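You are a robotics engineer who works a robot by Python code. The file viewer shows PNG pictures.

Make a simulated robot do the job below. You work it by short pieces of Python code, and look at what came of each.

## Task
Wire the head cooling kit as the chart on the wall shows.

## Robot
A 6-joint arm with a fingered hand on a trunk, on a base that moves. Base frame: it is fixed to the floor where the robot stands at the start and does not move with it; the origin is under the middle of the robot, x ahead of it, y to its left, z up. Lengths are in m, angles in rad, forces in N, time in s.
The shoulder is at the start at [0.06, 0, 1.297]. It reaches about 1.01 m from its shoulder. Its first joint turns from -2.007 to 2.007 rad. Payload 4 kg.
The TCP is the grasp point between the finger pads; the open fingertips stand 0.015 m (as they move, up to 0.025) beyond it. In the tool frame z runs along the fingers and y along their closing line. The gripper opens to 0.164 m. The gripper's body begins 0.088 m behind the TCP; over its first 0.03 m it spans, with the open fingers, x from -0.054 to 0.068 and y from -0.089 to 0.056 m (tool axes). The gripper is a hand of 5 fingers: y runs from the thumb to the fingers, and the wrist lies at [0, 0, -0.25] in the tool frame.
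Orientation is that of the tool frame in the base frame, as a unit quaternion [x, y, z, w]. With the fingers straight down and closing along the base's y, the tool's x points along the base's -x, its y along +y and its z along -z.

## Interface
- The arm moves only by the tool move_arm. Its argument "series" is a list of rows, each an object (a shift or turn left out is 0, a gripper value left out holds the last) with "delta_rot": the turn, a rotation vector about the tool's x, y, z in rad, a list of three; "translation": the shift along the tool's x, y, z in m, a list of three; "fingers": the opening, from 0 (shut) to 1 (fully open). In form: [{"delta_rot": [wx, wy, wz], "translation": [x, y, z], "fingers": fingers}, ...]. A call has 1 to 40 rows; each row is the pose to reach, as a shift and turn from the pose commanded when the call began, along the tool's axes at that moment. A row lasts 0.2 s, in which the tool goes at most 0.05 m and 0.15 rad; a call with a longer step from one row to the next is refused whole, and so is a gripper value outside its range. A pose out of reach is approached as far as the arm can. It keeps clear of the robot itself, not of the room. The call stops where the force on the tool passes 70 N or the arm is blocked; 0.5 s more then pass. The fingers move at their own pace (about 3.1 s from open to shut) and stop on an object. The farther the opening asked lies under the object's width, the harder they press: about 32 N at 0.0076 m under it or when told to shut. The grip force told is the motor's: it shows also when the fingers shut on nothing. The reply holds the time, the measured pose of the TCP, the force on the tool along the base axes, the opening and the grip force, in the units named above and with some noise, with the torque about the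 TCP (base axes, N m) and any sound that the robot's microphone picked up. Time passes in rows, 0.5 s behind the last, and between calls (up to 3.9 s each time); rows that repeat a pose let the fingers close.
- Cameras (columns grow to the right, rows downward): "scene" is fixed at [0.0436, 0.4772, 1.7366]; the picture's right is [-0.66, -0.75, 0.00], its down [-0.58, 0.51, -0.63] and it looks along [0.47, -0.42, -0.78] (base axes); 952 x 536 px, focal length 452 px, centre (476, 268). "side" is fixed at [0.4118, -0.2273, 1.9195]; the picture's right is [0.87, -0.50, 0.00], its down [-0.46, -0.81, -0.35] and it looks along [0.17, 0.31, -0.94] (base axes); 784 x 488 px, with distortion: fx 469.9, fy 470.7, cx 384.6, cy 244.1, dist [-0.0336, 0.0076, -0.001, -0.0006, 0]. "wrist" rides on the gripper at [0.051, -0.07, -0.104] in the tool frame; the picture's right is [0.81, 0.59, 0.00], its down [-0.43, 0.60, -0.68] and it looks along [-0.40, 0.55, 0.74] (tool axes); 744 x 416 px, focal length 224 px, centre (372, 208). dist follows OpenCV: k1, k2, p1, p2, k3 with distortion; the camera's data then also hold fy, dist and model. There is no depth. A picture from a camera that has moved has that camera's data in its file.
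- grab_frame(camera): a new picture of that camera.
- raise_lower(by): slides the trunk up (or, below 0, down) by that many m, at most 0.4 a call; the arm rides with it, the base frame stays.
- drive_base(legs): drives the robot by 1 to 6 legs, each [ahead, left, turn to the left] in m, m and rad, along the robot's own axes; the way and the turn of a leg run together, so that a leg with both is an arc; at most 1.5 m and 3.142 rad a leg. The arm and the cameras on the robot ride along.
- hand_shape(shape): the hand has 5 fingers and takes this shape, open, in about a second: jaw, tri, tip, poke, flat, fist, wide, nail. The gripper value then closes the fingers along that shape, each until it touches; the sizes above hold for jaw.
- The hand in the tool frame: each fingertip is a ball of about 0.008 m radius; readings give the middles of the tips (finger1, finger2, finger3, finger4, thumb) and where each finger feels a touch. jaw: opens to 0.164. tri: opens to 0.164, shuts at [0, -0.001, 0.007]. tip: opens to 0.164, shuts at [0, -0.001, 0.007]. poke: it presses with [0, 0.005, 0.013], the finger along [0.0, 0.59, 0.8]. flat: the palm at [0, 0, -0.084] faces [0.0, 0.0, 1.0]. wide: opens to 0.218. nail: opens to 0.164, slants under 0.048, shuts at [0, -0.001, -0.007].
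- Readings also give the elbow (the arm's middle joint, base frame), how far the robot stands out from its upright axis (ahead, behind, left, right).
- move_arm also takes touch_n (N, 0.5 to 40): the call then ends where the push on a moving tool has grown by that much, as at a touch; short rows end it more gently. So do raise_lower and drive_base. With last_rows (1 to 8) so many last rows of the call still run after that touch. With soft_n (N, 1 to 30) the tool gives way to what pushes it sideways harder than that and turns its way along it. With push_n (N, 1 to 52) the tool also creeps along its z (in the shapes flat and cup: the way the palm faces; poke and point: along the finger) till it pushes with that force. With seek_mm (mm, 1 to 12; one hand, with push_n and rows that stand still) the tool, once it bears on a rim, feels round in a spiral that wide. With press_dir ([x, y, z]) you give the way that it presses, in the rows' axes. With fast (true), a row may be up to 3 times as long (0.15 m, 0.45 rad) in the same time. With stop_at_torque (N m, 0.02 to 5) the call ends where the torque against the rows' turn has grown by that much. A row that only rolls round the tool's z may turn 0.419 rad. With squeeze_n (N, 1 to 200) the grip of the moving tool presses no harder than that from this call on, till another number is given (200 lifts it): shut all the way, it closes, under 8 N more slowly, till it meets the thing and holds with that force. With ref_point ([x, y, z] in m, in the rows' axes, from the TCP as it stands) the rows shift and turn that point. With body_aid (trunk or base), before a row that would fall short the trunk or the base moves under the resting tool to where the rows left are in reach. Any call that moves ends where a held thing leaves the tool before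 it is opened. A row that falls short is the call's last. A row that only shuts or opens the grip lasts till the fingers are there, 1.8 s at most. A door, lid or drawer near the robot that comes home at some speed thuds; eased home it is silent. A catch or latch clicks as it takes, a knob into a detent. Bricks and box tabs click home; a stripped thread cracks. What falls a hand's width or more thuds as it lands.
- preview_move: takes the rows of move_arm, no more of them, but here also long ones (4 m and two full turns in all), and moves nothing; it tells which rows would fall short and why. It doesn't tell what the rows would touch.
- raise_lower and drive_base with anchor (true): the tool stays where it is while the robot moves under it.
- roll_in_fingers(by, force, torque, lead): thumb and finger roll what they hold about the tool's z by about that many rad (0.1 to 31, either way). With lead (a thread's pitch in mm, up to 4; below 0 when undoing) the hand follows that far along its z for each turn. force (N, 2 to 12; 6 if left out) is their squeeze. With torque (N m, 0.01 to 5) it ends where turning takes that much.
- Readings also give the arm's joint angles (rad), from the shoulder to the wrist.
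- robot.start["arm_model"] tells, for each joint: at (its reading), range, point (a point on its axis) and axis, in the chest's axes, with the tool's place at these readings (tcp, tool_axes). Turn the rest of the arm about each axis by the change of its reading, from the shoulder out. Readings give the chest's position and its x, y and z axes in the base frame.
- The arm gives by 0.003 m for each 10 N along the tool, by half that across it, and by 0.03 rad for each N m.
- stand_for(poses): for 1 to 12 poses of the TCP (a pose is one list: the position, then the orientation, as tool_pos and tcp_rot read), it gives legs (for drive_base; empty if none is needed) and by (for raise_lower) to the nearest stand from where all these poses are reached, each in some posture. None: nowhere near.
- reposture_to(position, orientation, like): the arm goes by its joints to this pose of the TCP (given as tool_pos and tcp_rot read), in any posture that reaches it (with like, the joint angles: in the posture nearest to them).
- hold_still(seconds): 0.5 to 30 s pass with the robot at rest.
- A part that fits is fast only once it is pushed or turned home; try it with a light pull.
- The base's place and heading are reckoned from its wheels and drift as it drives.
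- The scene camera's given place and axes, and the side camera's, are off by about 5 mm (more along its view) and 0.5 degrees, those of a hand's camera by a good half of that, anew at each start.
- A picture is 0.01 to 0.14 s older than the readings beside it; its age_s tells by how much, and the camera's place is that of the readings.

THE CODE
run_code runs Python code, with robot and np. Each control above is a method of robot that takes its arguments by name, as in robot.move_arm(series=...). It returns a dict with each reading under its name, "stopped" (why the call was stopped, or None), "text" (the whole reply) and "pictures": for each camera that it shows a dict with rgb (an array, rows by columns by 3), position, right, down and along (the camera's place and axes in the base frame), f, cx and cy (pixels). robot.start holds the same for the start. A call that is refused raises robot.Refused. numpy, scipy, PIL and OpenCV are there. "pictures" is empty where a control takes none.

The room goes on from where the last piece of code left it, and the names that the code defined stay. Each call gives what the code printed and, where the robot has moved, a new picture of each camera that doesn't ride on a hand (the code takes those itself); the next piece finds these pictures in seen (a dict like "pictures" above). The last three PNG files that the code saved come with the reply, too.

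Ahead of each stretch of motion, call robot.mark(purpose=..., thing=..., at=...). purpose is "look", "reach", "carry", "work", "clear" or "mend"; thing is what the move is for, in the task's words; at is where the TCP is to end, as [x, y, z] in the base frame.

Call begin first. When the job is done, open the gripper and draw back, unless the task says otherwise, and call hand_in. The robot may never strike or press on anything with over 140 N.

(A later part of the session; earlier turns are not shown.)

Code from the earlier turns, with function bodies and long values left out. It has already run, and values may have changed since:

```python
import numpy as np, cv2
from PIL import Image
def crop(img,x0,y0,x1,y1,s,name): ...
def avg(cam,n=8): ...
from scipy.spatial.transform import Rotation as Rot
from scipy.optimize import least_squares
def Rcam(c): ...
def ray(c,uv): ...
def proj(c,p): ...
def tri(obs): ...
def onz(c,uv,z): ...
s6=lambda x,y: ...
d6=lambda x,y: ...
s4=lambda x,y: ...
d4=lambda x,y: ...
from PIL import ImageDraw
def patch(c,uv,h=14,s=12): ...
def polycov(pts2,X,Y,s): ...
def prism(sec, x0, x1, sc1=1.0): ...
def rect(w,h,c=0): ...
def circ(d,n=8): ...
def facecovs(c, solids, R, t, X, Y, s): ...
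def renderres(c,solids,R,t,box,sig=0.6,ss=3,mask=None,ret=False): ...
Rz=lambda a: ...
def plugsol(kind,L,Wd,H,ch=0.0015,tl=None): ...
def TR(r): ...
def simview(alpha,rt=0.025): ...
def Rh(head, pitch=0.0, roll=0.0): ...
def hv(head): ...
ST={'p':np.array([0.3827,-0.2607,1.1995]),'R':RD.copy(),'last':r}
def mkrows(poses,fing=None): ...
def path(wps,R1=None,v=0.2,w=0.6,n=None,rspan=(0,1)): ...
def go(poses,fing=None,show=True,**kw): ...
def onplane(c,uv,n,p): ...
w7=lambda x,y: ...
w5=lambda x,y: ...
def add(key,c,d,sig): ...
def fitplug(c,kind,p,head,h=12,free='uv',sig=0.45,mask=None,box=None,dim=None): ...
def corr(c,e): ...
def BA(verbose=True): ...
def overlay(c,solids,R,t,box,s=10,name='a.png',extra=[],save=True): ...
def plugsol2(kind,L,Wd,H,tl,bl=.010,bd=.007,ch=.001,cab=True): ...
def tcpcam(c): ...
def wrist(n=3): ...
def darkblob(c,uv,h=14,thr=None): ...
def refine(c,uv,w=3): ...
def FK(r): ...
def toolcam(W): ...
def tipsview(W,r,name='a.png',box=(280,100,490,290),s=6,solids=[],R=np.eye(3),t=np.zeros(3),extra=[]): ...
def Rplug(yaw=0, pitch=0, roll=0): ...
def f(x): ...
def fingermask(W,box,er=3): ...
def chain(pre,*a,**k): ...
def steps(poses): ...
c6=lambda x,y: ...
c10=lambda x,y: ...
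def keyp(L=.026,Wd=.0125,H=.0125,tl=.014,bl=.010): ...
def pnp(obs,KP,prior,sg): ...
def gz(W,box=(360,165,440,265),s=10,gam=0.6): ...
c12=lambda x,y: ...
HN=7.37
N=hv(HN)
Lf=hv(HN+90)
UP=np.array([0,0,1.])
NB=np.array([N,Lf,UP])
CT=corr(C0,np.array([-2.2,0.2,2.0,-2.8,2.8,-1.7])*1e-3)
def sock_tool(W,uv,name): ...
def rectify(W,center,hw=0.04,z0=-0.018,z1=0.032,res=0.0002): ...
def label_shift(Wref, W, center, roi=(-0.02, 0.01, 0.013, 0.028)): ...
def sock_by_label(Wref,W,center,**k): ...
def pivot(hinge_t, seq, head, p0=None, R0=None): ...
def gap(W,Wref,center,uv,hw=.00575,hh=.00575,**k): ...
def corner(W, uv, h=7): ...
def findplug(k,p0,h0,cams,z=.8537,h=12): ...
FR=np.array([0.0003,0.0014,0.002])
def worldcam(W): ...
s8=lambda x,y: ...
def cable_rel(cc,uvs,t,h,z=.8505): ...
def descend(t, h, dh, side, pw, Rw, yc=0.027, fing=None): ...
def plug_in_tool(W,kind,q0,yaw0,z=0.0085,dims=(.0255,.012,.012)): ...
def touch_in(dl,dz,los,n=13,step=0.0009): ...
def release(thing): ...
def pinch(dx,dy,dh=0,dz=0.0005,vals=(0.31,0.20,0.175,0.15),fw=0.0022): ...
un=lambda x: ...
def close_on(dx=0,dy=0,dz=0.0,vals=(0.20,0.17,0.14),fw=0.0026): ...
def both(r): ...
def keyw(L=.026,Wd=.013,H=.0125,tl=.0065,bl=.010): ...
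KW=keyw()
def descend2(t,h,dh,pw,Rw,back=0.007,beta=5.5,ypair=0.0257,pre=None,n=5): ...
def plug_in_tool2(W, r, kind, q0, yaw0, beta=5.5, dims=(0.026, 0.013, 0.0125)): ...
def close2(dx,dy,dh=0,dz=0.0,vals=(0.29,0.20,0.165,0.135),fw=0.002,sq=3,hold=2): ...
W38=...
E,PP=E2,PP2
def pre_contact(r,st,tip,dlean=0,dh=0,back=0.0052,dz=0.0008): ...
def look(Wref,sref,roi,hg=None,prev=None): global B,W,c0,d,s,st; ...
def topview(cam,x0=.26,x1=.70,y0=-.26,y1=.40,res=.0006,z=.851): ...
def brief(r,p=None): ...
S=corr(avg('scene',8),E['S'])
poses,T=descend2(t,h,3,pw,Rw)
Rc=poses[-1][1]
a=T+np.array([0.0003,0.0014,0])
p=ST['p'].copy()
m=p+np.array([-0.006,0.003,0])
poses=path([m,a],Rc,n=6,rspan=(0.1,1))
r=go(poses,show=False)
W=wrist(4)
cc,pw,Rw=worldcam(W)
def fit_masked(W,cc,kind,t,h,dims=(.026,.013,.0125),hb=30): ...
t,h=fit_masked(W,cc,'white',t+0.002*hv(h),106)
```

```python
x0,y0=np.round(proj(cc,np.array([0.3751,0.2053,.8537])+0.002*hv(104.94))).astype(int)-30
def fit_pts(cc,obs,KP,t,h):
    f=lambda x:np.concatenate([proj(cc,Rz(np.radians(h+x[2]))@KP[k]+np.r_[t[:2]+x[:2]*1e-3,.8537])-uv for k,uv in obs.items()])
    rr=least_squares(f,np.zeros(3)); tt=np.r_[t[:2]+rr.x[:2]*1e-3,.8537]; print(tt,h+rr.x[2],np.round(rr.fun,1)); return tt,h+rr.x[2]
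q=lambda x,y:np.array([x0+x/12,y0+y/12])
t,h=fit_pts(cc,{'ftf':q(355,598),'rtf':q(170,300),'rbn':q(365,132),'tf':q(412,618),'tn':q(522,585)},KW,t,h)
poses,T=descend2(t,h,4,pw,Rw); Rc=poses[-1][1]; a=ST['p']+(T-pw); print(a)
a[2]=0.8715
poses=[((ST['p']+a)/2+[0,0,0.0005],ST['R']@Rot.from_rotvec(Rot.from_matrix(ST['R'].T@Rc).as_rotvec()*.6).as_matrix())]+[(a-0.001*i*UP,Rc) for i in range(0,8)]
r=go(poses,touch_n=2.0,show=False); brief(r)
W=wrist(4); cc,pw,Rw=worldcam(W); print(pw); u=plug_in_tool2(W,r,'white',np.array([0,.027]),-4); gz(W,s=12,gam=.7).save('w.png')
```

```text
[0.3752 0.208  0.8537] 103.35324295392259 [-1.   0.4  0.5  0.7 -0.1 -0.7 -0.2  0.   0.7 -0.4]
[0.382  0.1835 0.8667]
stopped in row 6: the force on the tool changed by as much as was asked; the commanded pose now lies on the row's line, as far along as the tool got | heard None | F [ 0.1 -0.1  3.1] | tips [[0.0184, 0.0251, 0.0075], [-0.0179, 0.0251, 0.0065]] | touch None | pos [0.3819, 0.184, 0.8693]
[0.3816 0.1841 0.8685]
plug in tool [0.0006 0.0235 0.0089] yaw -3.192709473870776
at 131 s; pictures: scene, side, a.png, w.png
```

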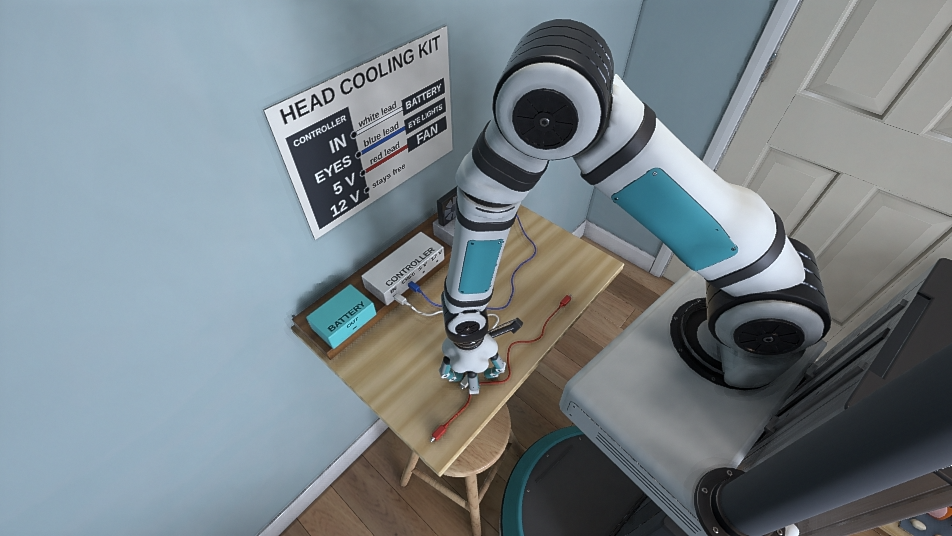

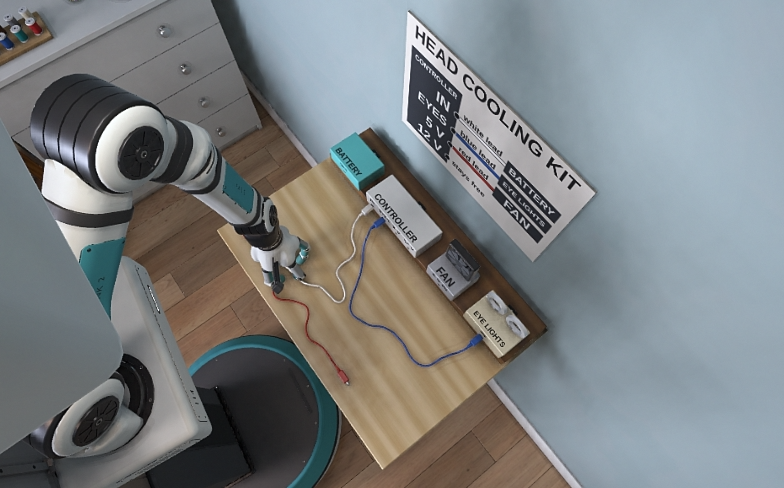

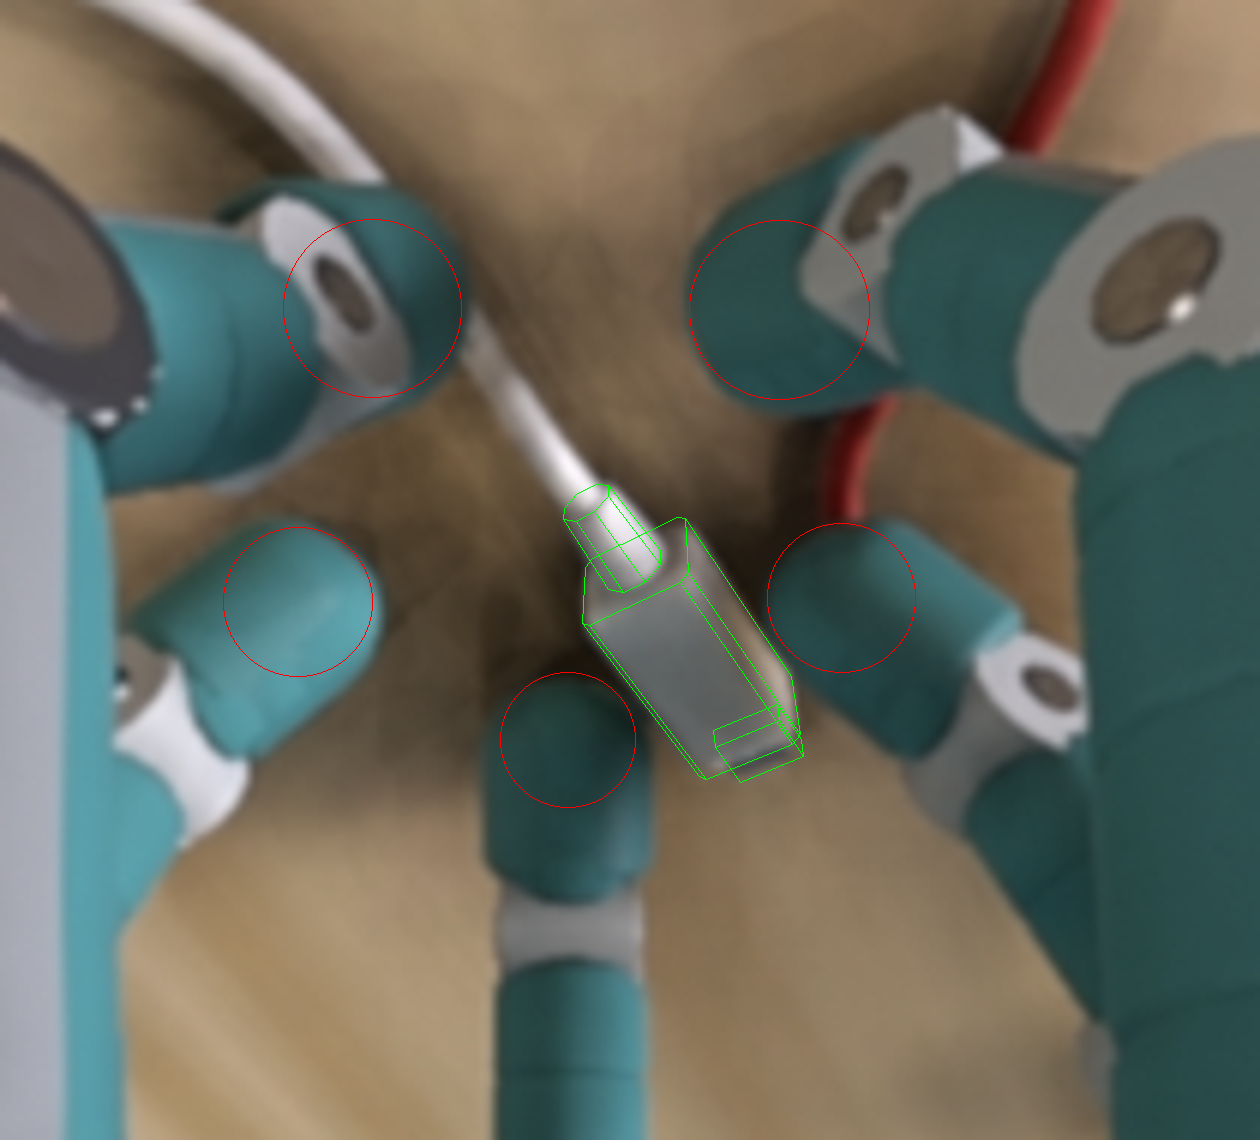

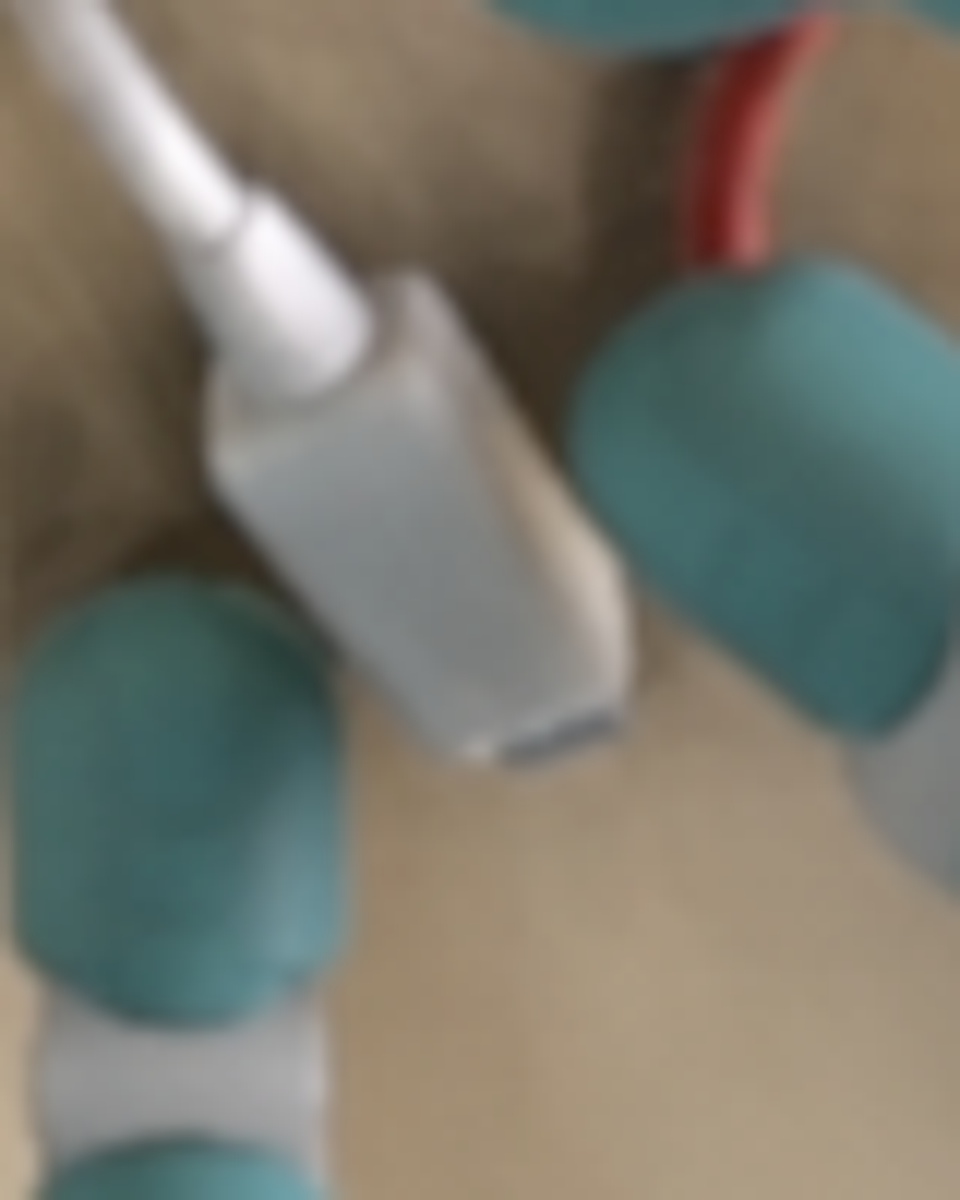

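```python
robot.mark(purpose='reach',thing='free white plug',at=ST['p'].tolist())
r=close2(0.0005,-0.0028,-1.5,vals=(0.28,0.20,0.165,0.135)); print(both(r))
W=wrist(4); gz(W,s=12,gam=.7).save('w.png'); tipsview(W,r)
```

```text
time_s: 132.6
tool_pos: [0.382, 0.1841, 0.8698]
tcp_rot: [-0.137, 0.99, -0.046, 0.001]
force: [-0.3, -0.2, -0.7]
mean force: [0.27, -0.25, -0.49]
torque: [-0.03, 0.01, -0.02]
width: 0.0265
finger_force: 2.6
shape: jaw
fingertips: [[0.0171, -0.0067, 0.0046], [0.013, 0.0136, 0.0064], [-0.0139, 0.0158, 0.0055], [-0.0149, -0.0051, 0.0053], [0.0003, -0.0184, 0.0046]]
touch: [-, [0.0069, 0.0138, 0.006], [-0.0065, 0.0152, 0.0062], -, -]
joint angles: [-0.571, 0.803, 0.0, 2.199, -0.445, 0.194, -0.838]
elbow: [0.296, 0.1538, 1.5166]
joints allow a turn about the tool's z of: [3.84, -2.094]
trunk travel left (down, up): [-0.825, 0.165]
robot x, y, heading: [0.0018, -0.0023, -0.0]
stands out: [0.444, 0.308, 0.308, 0.308]
chest position: [0.0012, 0.0015, 1.297]
chest axes: [[1.0, 0.0, -0.0012], [0.0, 1.0, -0.0018], [0.0012, 0.0018, 1.0]]
cmd err mm [0.8451 1.1501 1.    ] rot err deg [ 0.0879  0.6568 -0.1249]
True
at 133 s; pictures: scene, side, w.png, a.png
```

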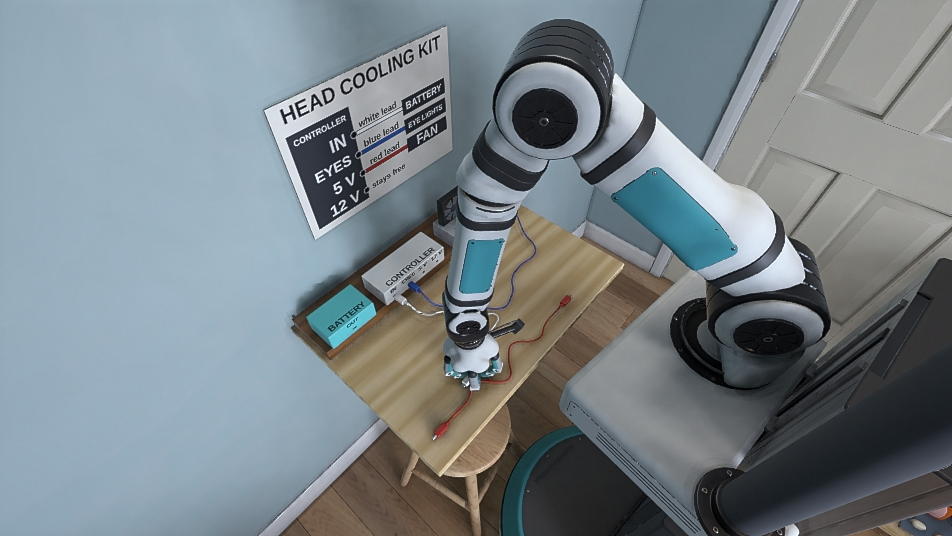

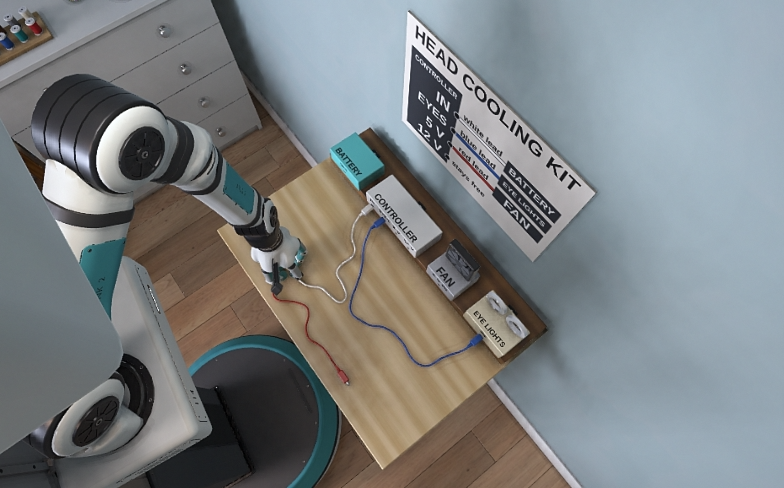

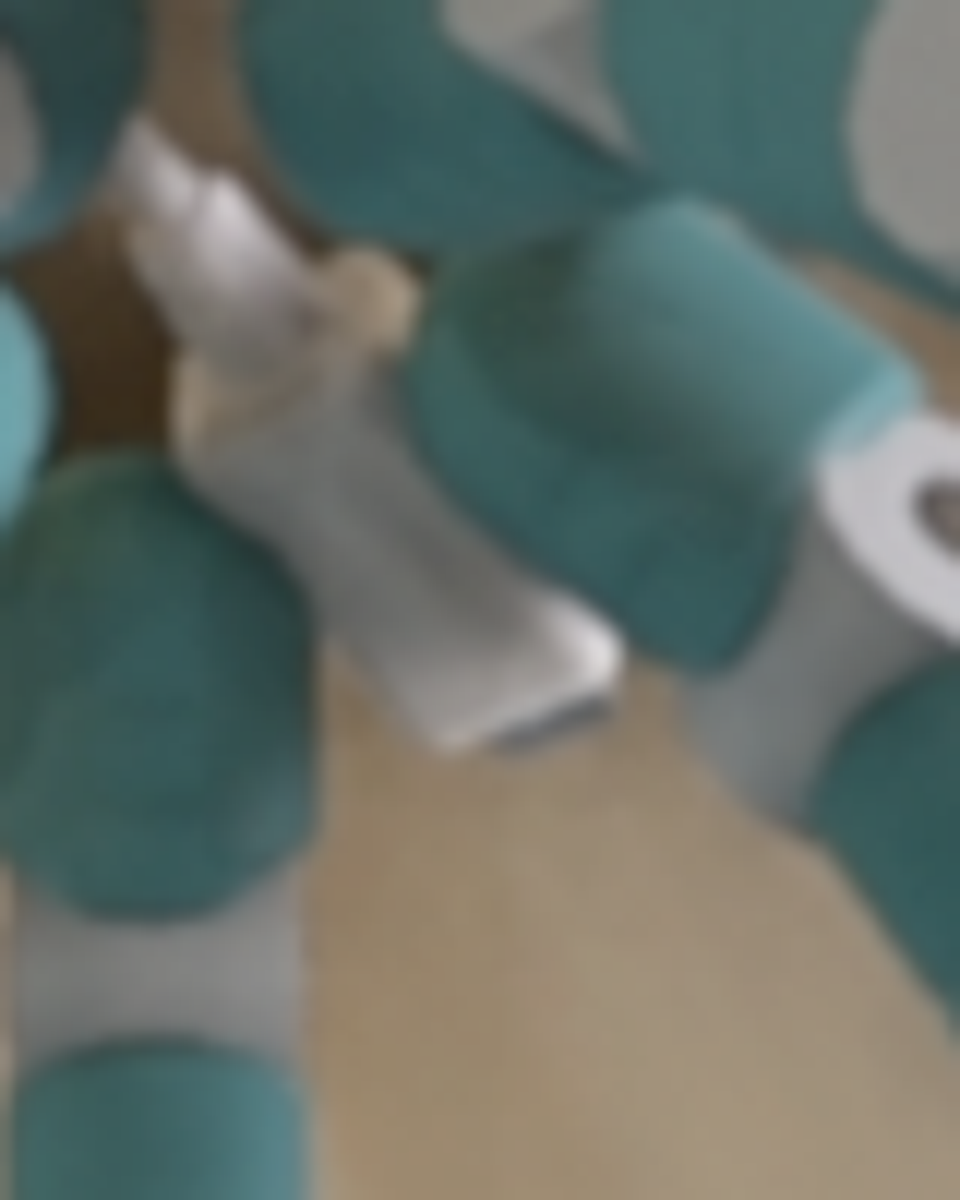

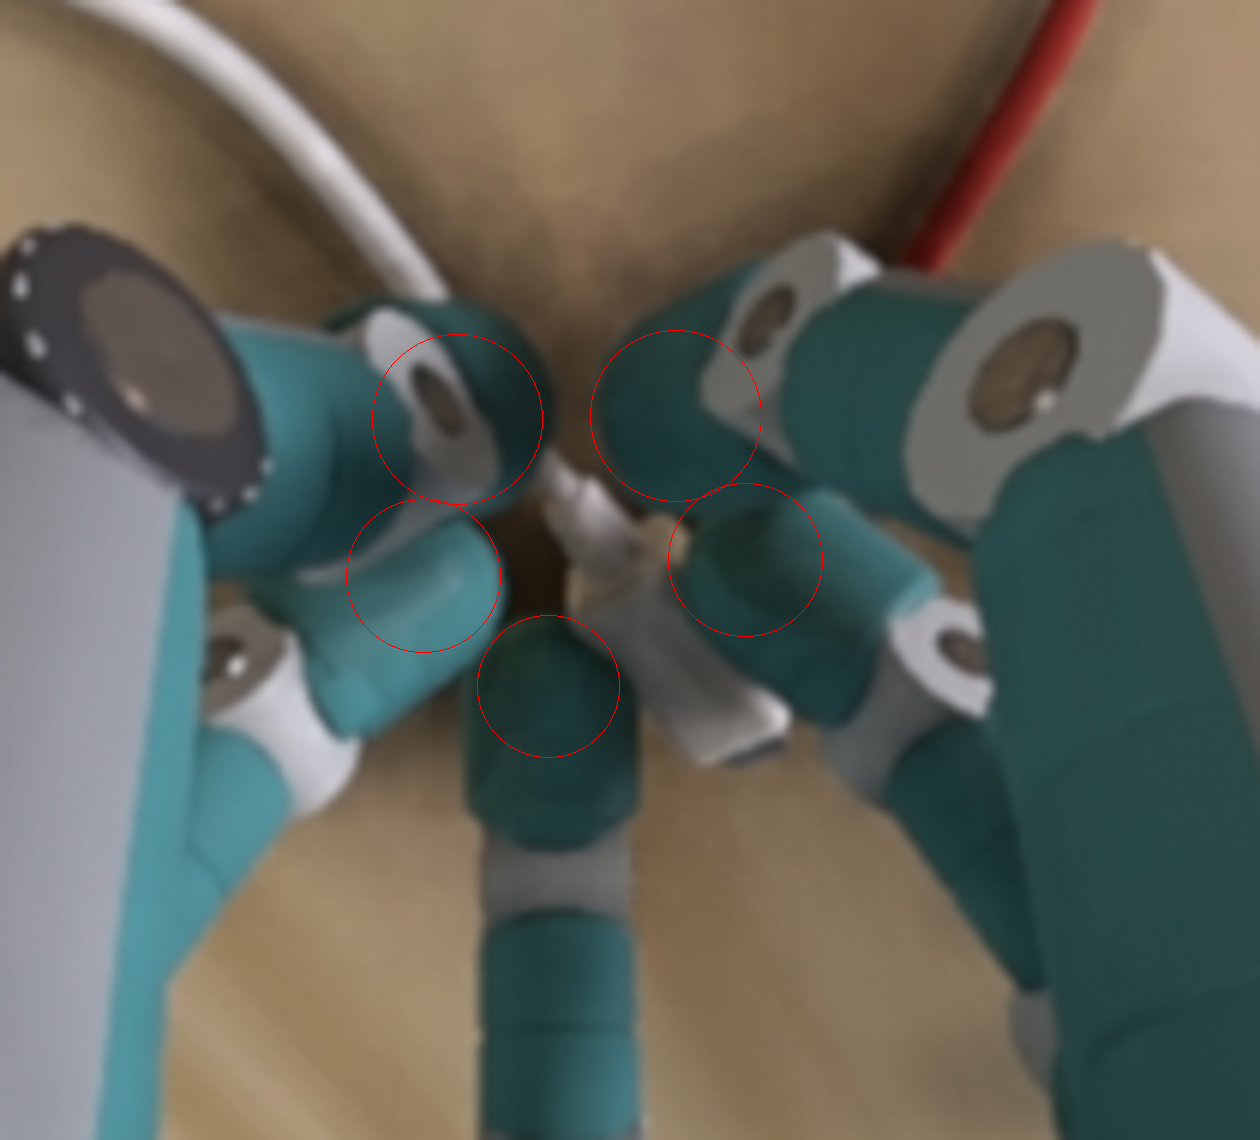

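```python
c38,p38,R38=worldcam(W38); print(p38,NB@(p38-PP['sIN']),np.degrees(np.arcsin(R38[2,1])),np.degrees(np.arctan2(R38[1,1],R38[0,1])))
Rg=Rh(HN+0.5,7); tipg=np.array([0,.042,.006])
goal=PP['sBAT']-0.014*N+0.005*Lf+0.002*UP-Rg@tipg+FR; print(goal)
robot.mark(purpose='carry',thing='white plug to BATTERY OUT',at=goal.tolist())
p=ST['p'].copy()
pre=[(p+z*UP,ST['R']) for z in (0.002,0.006,0.013)]
poses=chain(pre,[p+np.array([0.008,0.008,0.035]),np.array([0.46,0.265,0.915]),goal-0.035*N+0.006*UP,goal],Rg,n=20,rspan=(0.04,0.85)); print(steps(poses))
r=go(poses,show=False); brief(r)
W=wrist(6); gz(W,s=12,gam=.8).save('w.png'); Image.fromarray(W['rgb']).resize((1488,832),Image.BICUBIC).save('wf.png')
```

```text
[0.5673 0.2098 0.8915] [-0.0604  0.0096 -0.0041] 9.982470989536832 8.677655925430155
[0.5574 0.3219 0.9004]
(np.float64(0.018444882890600395), np.float64(0.1416003019970673))
None | heard None | F [-0.1 -1.1 -0.2] | tips [[0.0121, 0.0165, 0.007], [-0.0127, 0.0144, 0.007]] | touch [None, [0.0071, 0.0154, 0.0066], [-0.007, 0.0158, 0.0067], None, None] | pos [0.5595, 0.3219, 0.8989]
at 138 s; pictures: scene, side, w.png, wf.png
```

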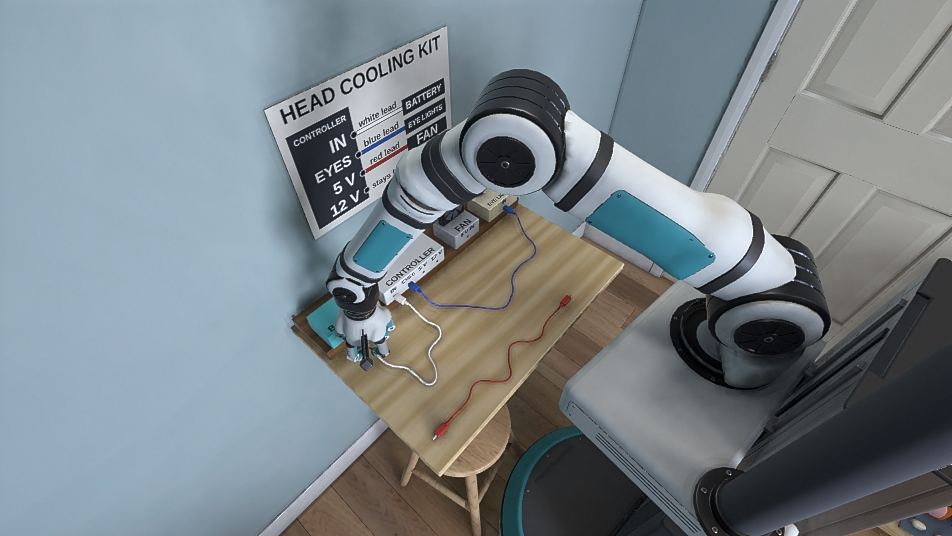

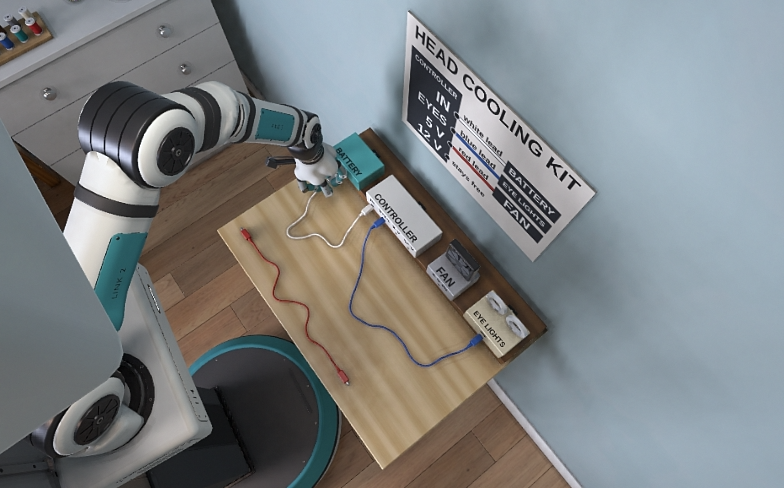

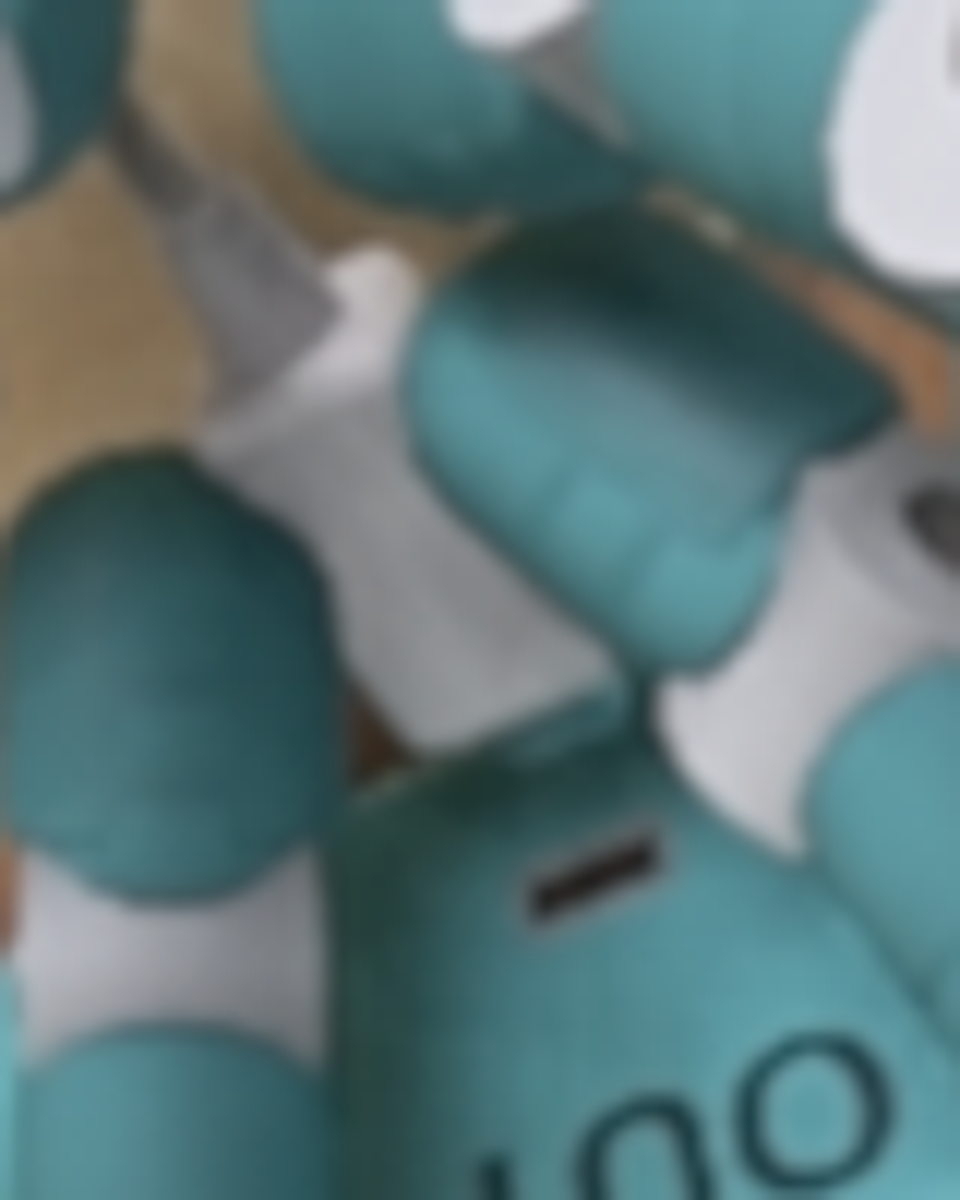

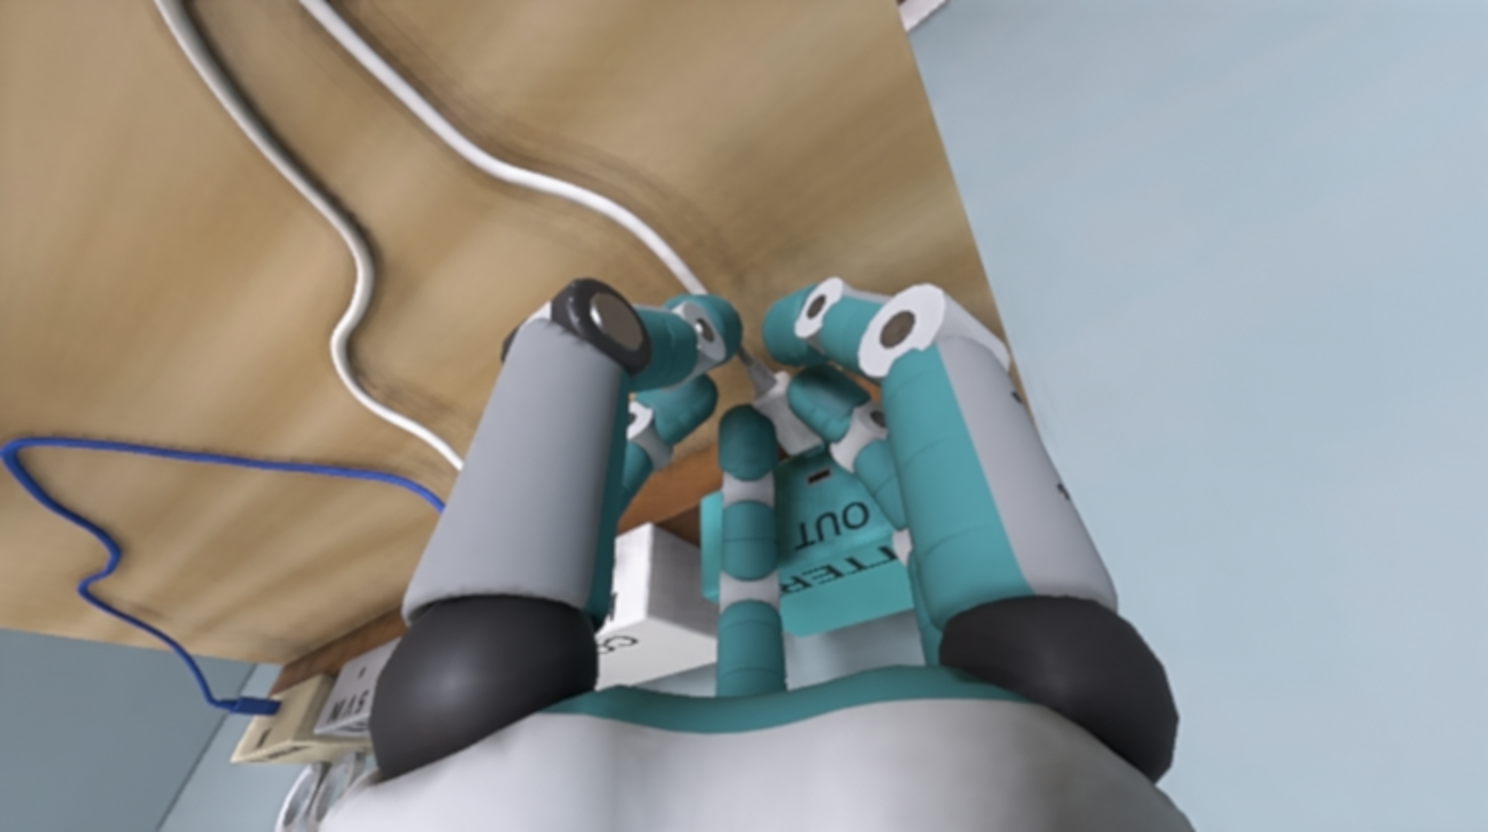

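```python
W=wrist(10); WB=W
g=W['rgb'].astype(float); box=(385,208,425,248)
im=Image.fromarray(np.clip((g-25)*255/120,0,255).astype(np.uint8)).crop(box).resize((960,960),Image.BICUBIC); im.save('a.png')
st,swB=sock_tool(W,c12(595,877),'sBAT'); print(st,swB,NB@(swB-PP['sBAT']))
Image.fromarray(rectify(W,swB,hw=.03,z0=-.015,z1=.035,res=.00006)).save('b.png')
```

```text
[-0.0066  0.0557  0.0081] [0.6136 0.3231 0.8968] [ 0.     -0.0001  0.0012]
at 138 s; pictures: a.png, b.png
```

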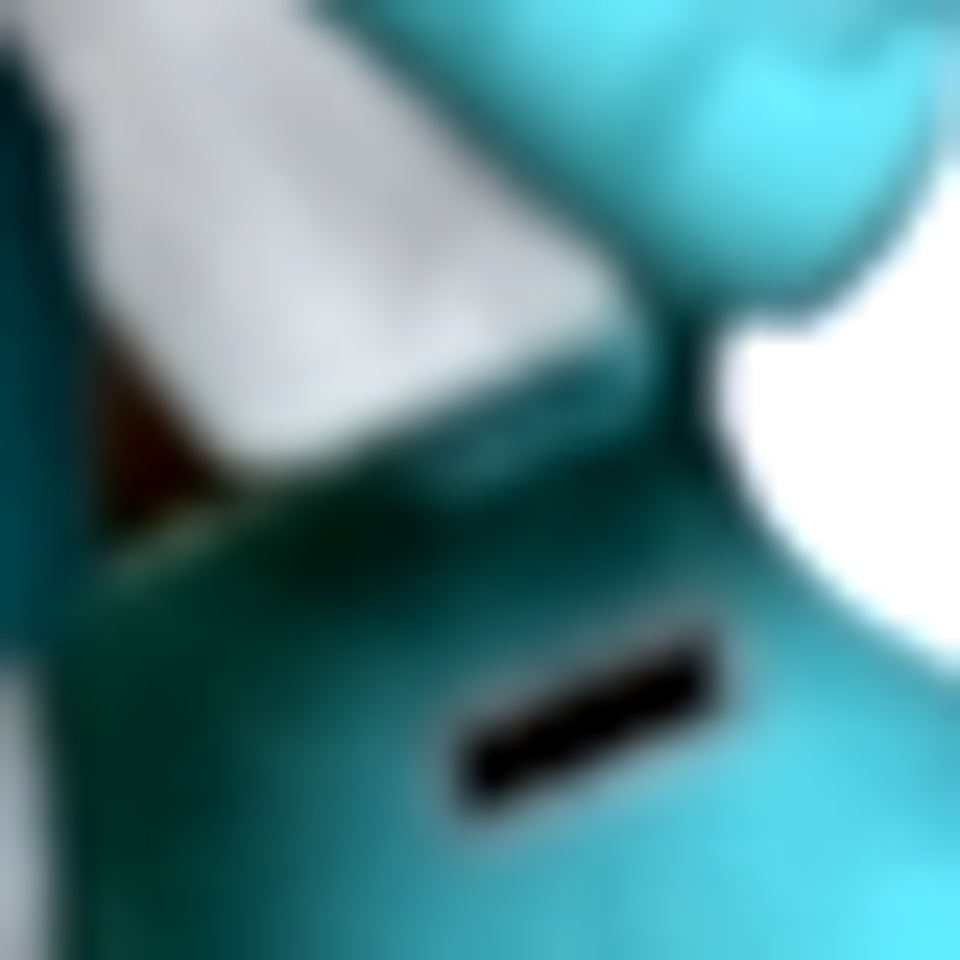

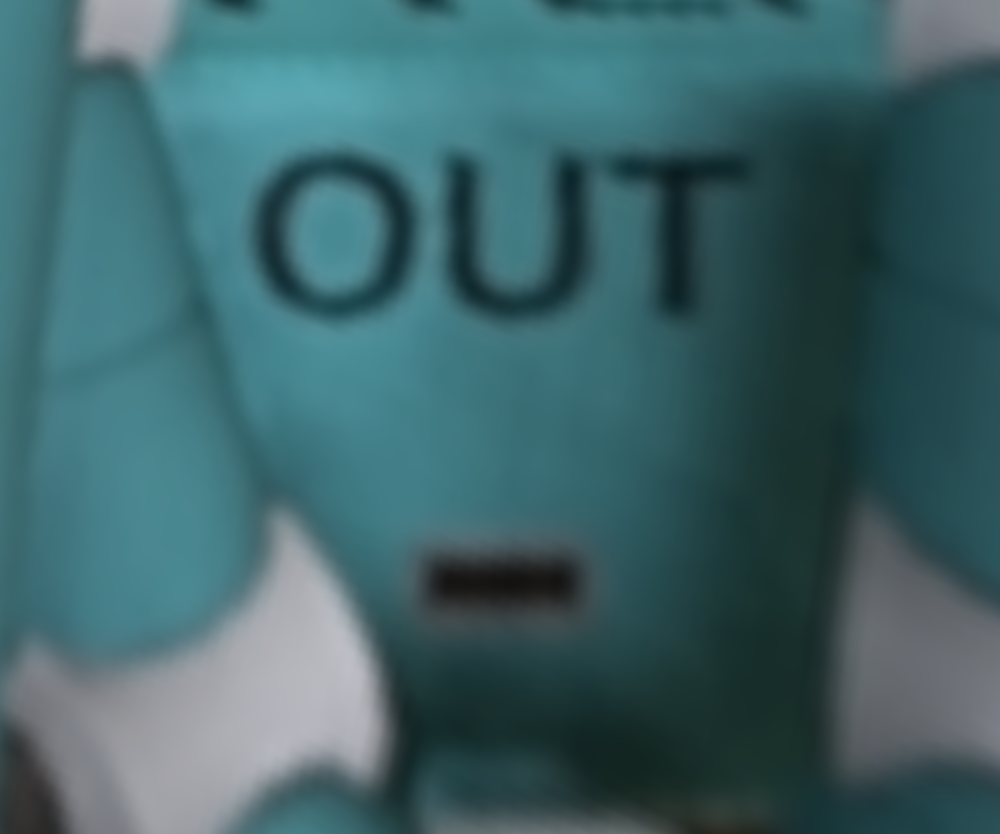

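```python
o={'ftf':(c12(428,752),.4),'rtf':(c12(200,450),.5),'rbn':(c12(385,250),.6),'boot':(c12(200,205),.8),'tf':(c12(518,768),.5),'tn':(c12(624,722),.5)}
Rp,tp=pnp(o,KW,np.array([0,8.5,0,3,0]),np.array([.6,1.5,4,8,4]))
tip=Rp@KW['tip']+tp; R_=TR(r)[1]; ax=R_@Rp[:,0]; lat=R_@Rp[:,1]
print('world pitch',np.degrees(np.arcsin(ax[2])),'head',np.degrees(np.arctan2(ax[1],ax[0])),'roll',np.degrees(np.arcsin(lat[2])),'socket-tip',NB@R_@(st-tip)*1e3,'tip px',(proj(CT,tip)-[360,165])*12)
# compare with the first white plug just before it went in
o1={'ftf':(c12(442,788),.4),'rtf':(c12(203,458),.5),'rbn':(c12(392,282),.6),'boot':(c12(205,212),.8),'tf':(c12(530,805),.6),'tn':(c12(640,757),.6)}
pnp(o1,KW,np.array([0,8.5,0,3,0]),np.array([.6,1.5,4,8,4]));
```

```text
c mm [-0.1767 23.3149 10.5971] ypr [-2.5571  7.6094 -0.4002] sd [0.4136 0.7805 0.9137 0.6514 1.1664 2.0357] tip [-0.001   0.0426  0.008 ] res [-0.1  0.6 -0.2  0.4  0.7 -0.6 -0.6 -0.1 -1.3  0.2  1.3 -0.6  0.2  1.4 -0.6  0.6 -0.1]
world pitch 13.700462674201164 head 4.912183316838601 roll 0.04841297216254661 socket-tip [13.0233 -5.5268  1.3145] tip px [569.3346 730.9775]
c mm [-0.3682 24.4681  9.6033] ypr [-1.3806 13.0717 -2.5876] sd [0.4002 0.762  0.867  0.7485 1.3823 2.1827] tip [-0.0008  0.0435  0.0052] res [-0.6 -0.2  0.3  0.9  0.7 -1.8 -0.6  0.4 -0.6  0.9  1.  -0.2 -0.3  0.7 -0.3  1.3 -0.6]
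at 138 s; pictures: none, as the robot has not moved
```

```python
goal,Rg,los=pre_contact(r,st,tip,dlean=1.5,dh=2.3,back=0.0058,dz=0.0006)
robot.mark(purpose='carry',thing='white plug into BATTERY OUT',at=goal.tolist())
r=go(path([goal],Rg,n=4),show=False); brief(r)
ROB=(-0.012,0.012,0.014,0.028)
W=wrist(8); st,d,s=sock_by_label(WB,W,swB,roi=ROB); R_=TR(r)[1]
print(st,d,s,(proj(CT,st)-[360,165])*12,'socket-tip',NB@R_@(st-tip)*1e3)
def sight(st,tip,R_):
    # where the sight line through the tip meets the face, relative to the socket (left, up), and the gap
    l=NB@R_@(tip-CT['position']); l/=np.linalg.norm(l); v=NB@R_@(st-tip); e=l*v[0]/l[0]-v
    print('gap %.1f  tip is left %.1f up %.1f'%tuple(np.r_[v[0],e[1:]]*1e3)); return v[0],e[1],e[2]
sight(st,tip,R_)
g=W['rgb'].astype(float); box=(385,208,425,248)
im=Image.fromarray(np.clip((g-15)*255/120,0,255).astype(np.uint8)).crop(box).resize((960,960),Image.BICUBIC); im.save('a.png')
c0=swB+NB.T@d; B=rectify(W,c0,hw=.015,z0=-.01,z1=.03,res=.00005); A=rectify(WB,swB,hw=.015,z0=-.01,z1=.03,res=.00005)
I=Image.fromarray(np.clip((np.hstack([A,B])-15.)*2,0,255).astype(np.uint8)); dr=ImageDraw.Draw(I)
for x in(300,900): dr.line([x-10,600,x+10,600],fill='red');dr.line([x,590,x,610],fill='red')
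I.save('b.png')
```

```text
None | heard None | F [-0.3 -0.3  0.4] | tips [[0.0122, 0.016, 0.0072], [-0.0109, 0.0161, 0.0066]] | touch [None, [0.0074, 0.0153, 0.0075], [-0.0071, 0.0157, 0.0074], None, None] | pos [0.5683, 0.3166, 0.9035]
[-0.0021  0.0468  0.0121] [ 0.     -0.0002  0.    ] 0.94976544 [579.9173 726.6925] socket-tip [ 4.7697 -0.8609 -3.5033]
gap 4.8  tip is left -0.7 up -0.0
at 139 s; pictures: scene, side, a.png, b.png
```

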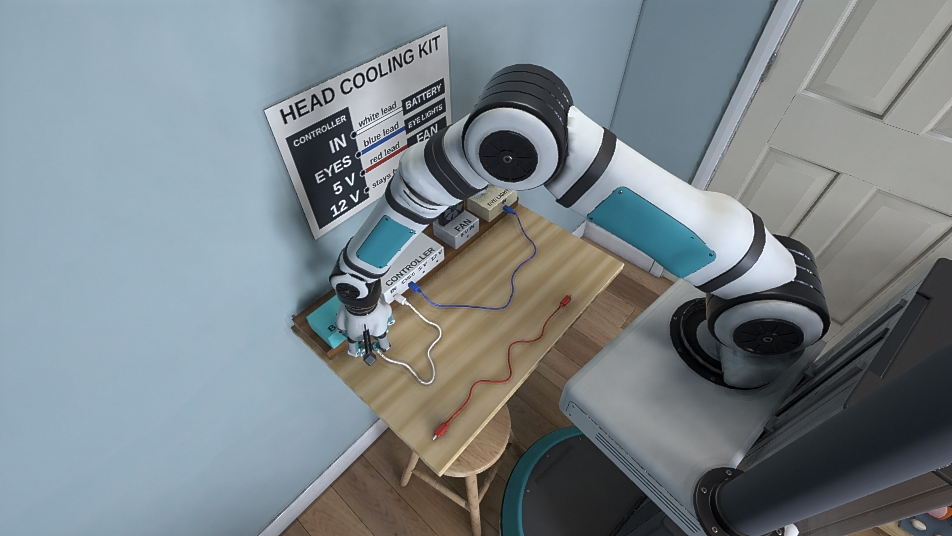

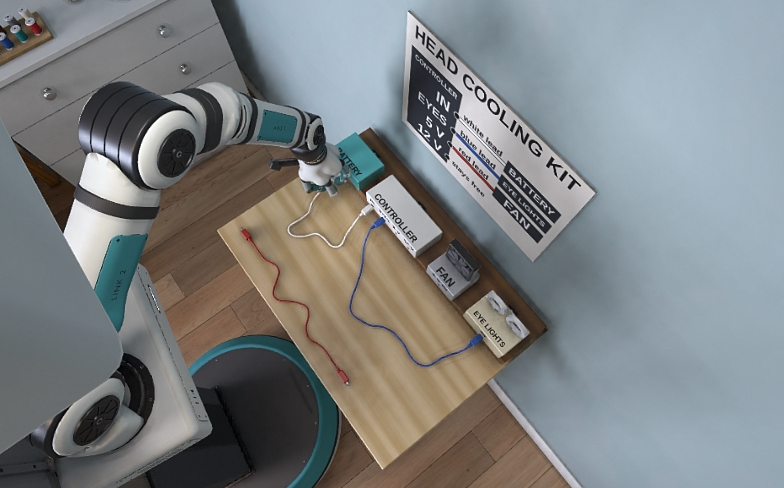

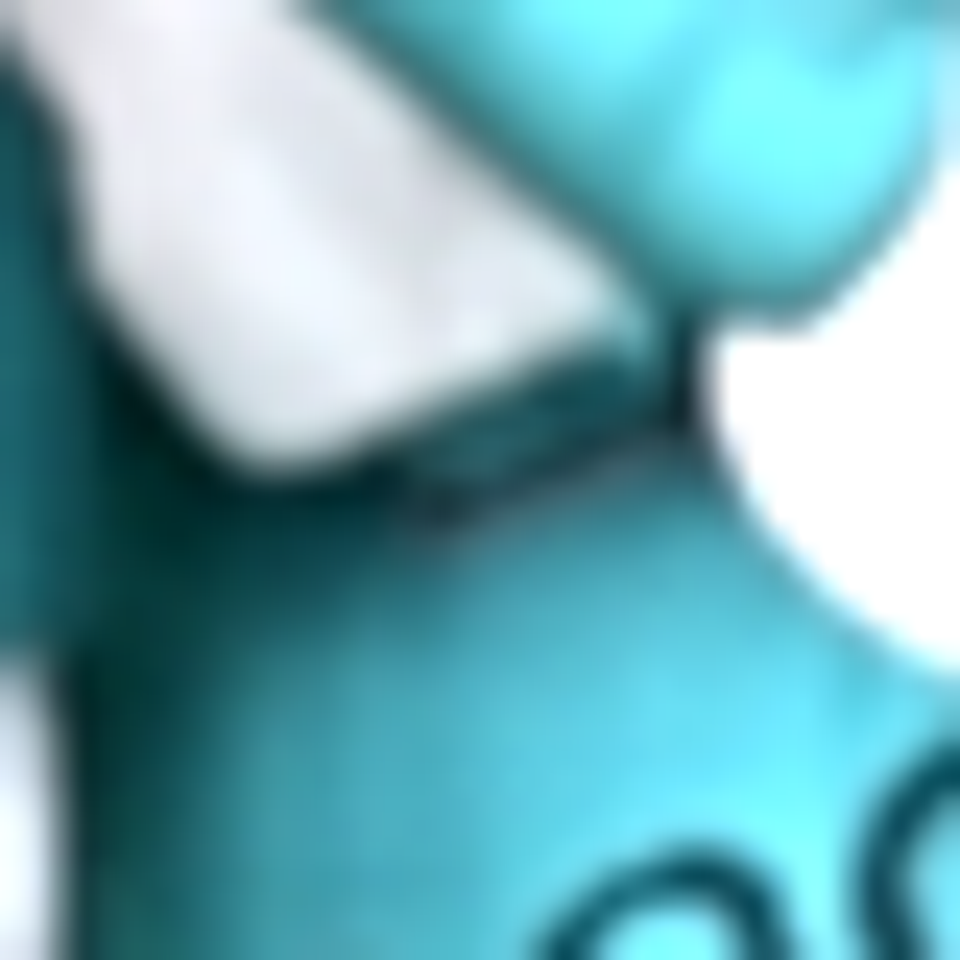

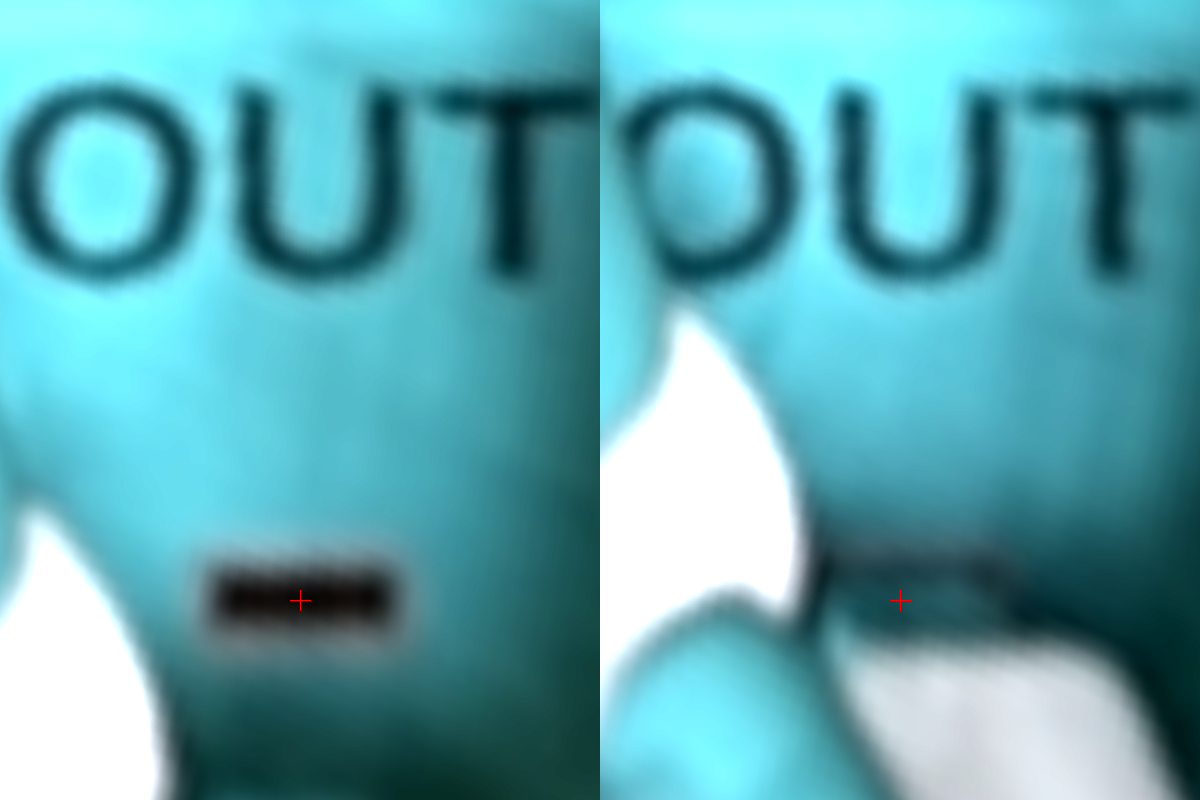

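```python
m0=TR(r)[0]
r=touch_in(0.0004,0.0001,los,n=11); print('moved',NB@(TR(r)[0]-m0)*1e3)
def look(Wref,sref,roi,gain=1.6):
    global W,st,d,s,c0,B
    W=wrist(8); st,d,s=sock_by_label(Wref,W,sref,roi=roi); R_=TR(ST['last'])[1]
    hg=np.array(ST['last']['fingertips'])[1:3].mean(0)
    print('socket in tool',st,d,round(float(s),2),(proj(CT,st)-[360,165])*12,'pinch->socket',NB@R_@(st-hg)*1e3,'lean %.1f'%np.degrees(np.arcsin(R_[2,1])))
    gz(W,s=12,gam=.7).save('w.png'); c0=sref+NB.T@d; A=B; B=rectify(W,c0,hw=.015,z0=-.01,z1=.03,res=.00005)
    I=Image.fromarray(np.clip((np.hstack([A,B])-15.)*gain,0,255).astype(np.uint8)); dr=ImageDraw.Draw(I)
    for x in(300,900): dr.line([x-10,600,x+10,600],fill='red');dr.line([x,590,x,610],fill='red')
    I.save('b.png')
ROB=(-0.012,0.008,0.014,0.028); look(WB,swB,ROB,2); sight(st,tip,TR(r)[1])
```

```text
time_s: 140.9
tool_pos: [0.5698, 0.3164, 0.9004]
tcp_rot: [0.642, 0.764, 0.053, 0.041]
force: [-2.4, -1.2, 0.0]
torque: [0.01, 0.0, 0.06]
width: 0.0227
finger_force: 0.0
shape: jaw
fingertips: [[0.0178, -0.0058, 0.0068], [0.0122, 0.016, 0.0072], [-0.0117, 0.0149, 0.0074], [-0.0182, -0.0062, 0.0068], [-0.0002, -0.0189, 0.0061]]
touch: [-, [0.0064, 0.015, 0.0074], [-0.0073, 0.0161, 0.0076], -, -]
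joint angles: [-0.574, 0.962, 0.0, 1.599, -0.106, 0.456, 0.496]
elbow: [0.3247, 0.1702, 1.4682]
joints allow a turn about the tool's z of: [2.443, -3.491]
trunk travel left (down, up): [-0.825, 0.165]
robot x, y, heading: [0.0018, -0.0023, -0.0]
stands out: [0.625, 0.308, 0.376, 0.308]
chest position: [0.0017, 0.0031, 1.2967]
chest axes: [[1.0, 0.0, -0.0015], [0.0, 1.0, -0.0021], [0.0015, 0.0021, 1.0]]
stopped in row 7: the force on the tool changed by as much as was asked; the commanded pose now lies on the row's line, as far along as the tool got
cmd err mm [-4.6892  0.2608  1.2976] rot err deg [ 0.1739  0.8669 -0.2285]
moved [ 1.462  -0.3908 -3.1   ]
socket in tool [-0.0017  0.0434  0.0092] [ 0.     -0.0002 -0.0004] 0.98 [563.7476 728.6363] pinch->socket [28.0217 -0.7296  1.8743] lean 7.7
gap 1.0  tip is left 0.3 up 0.3
at 141 s; pictures: scene, side, w.png, b.png
```

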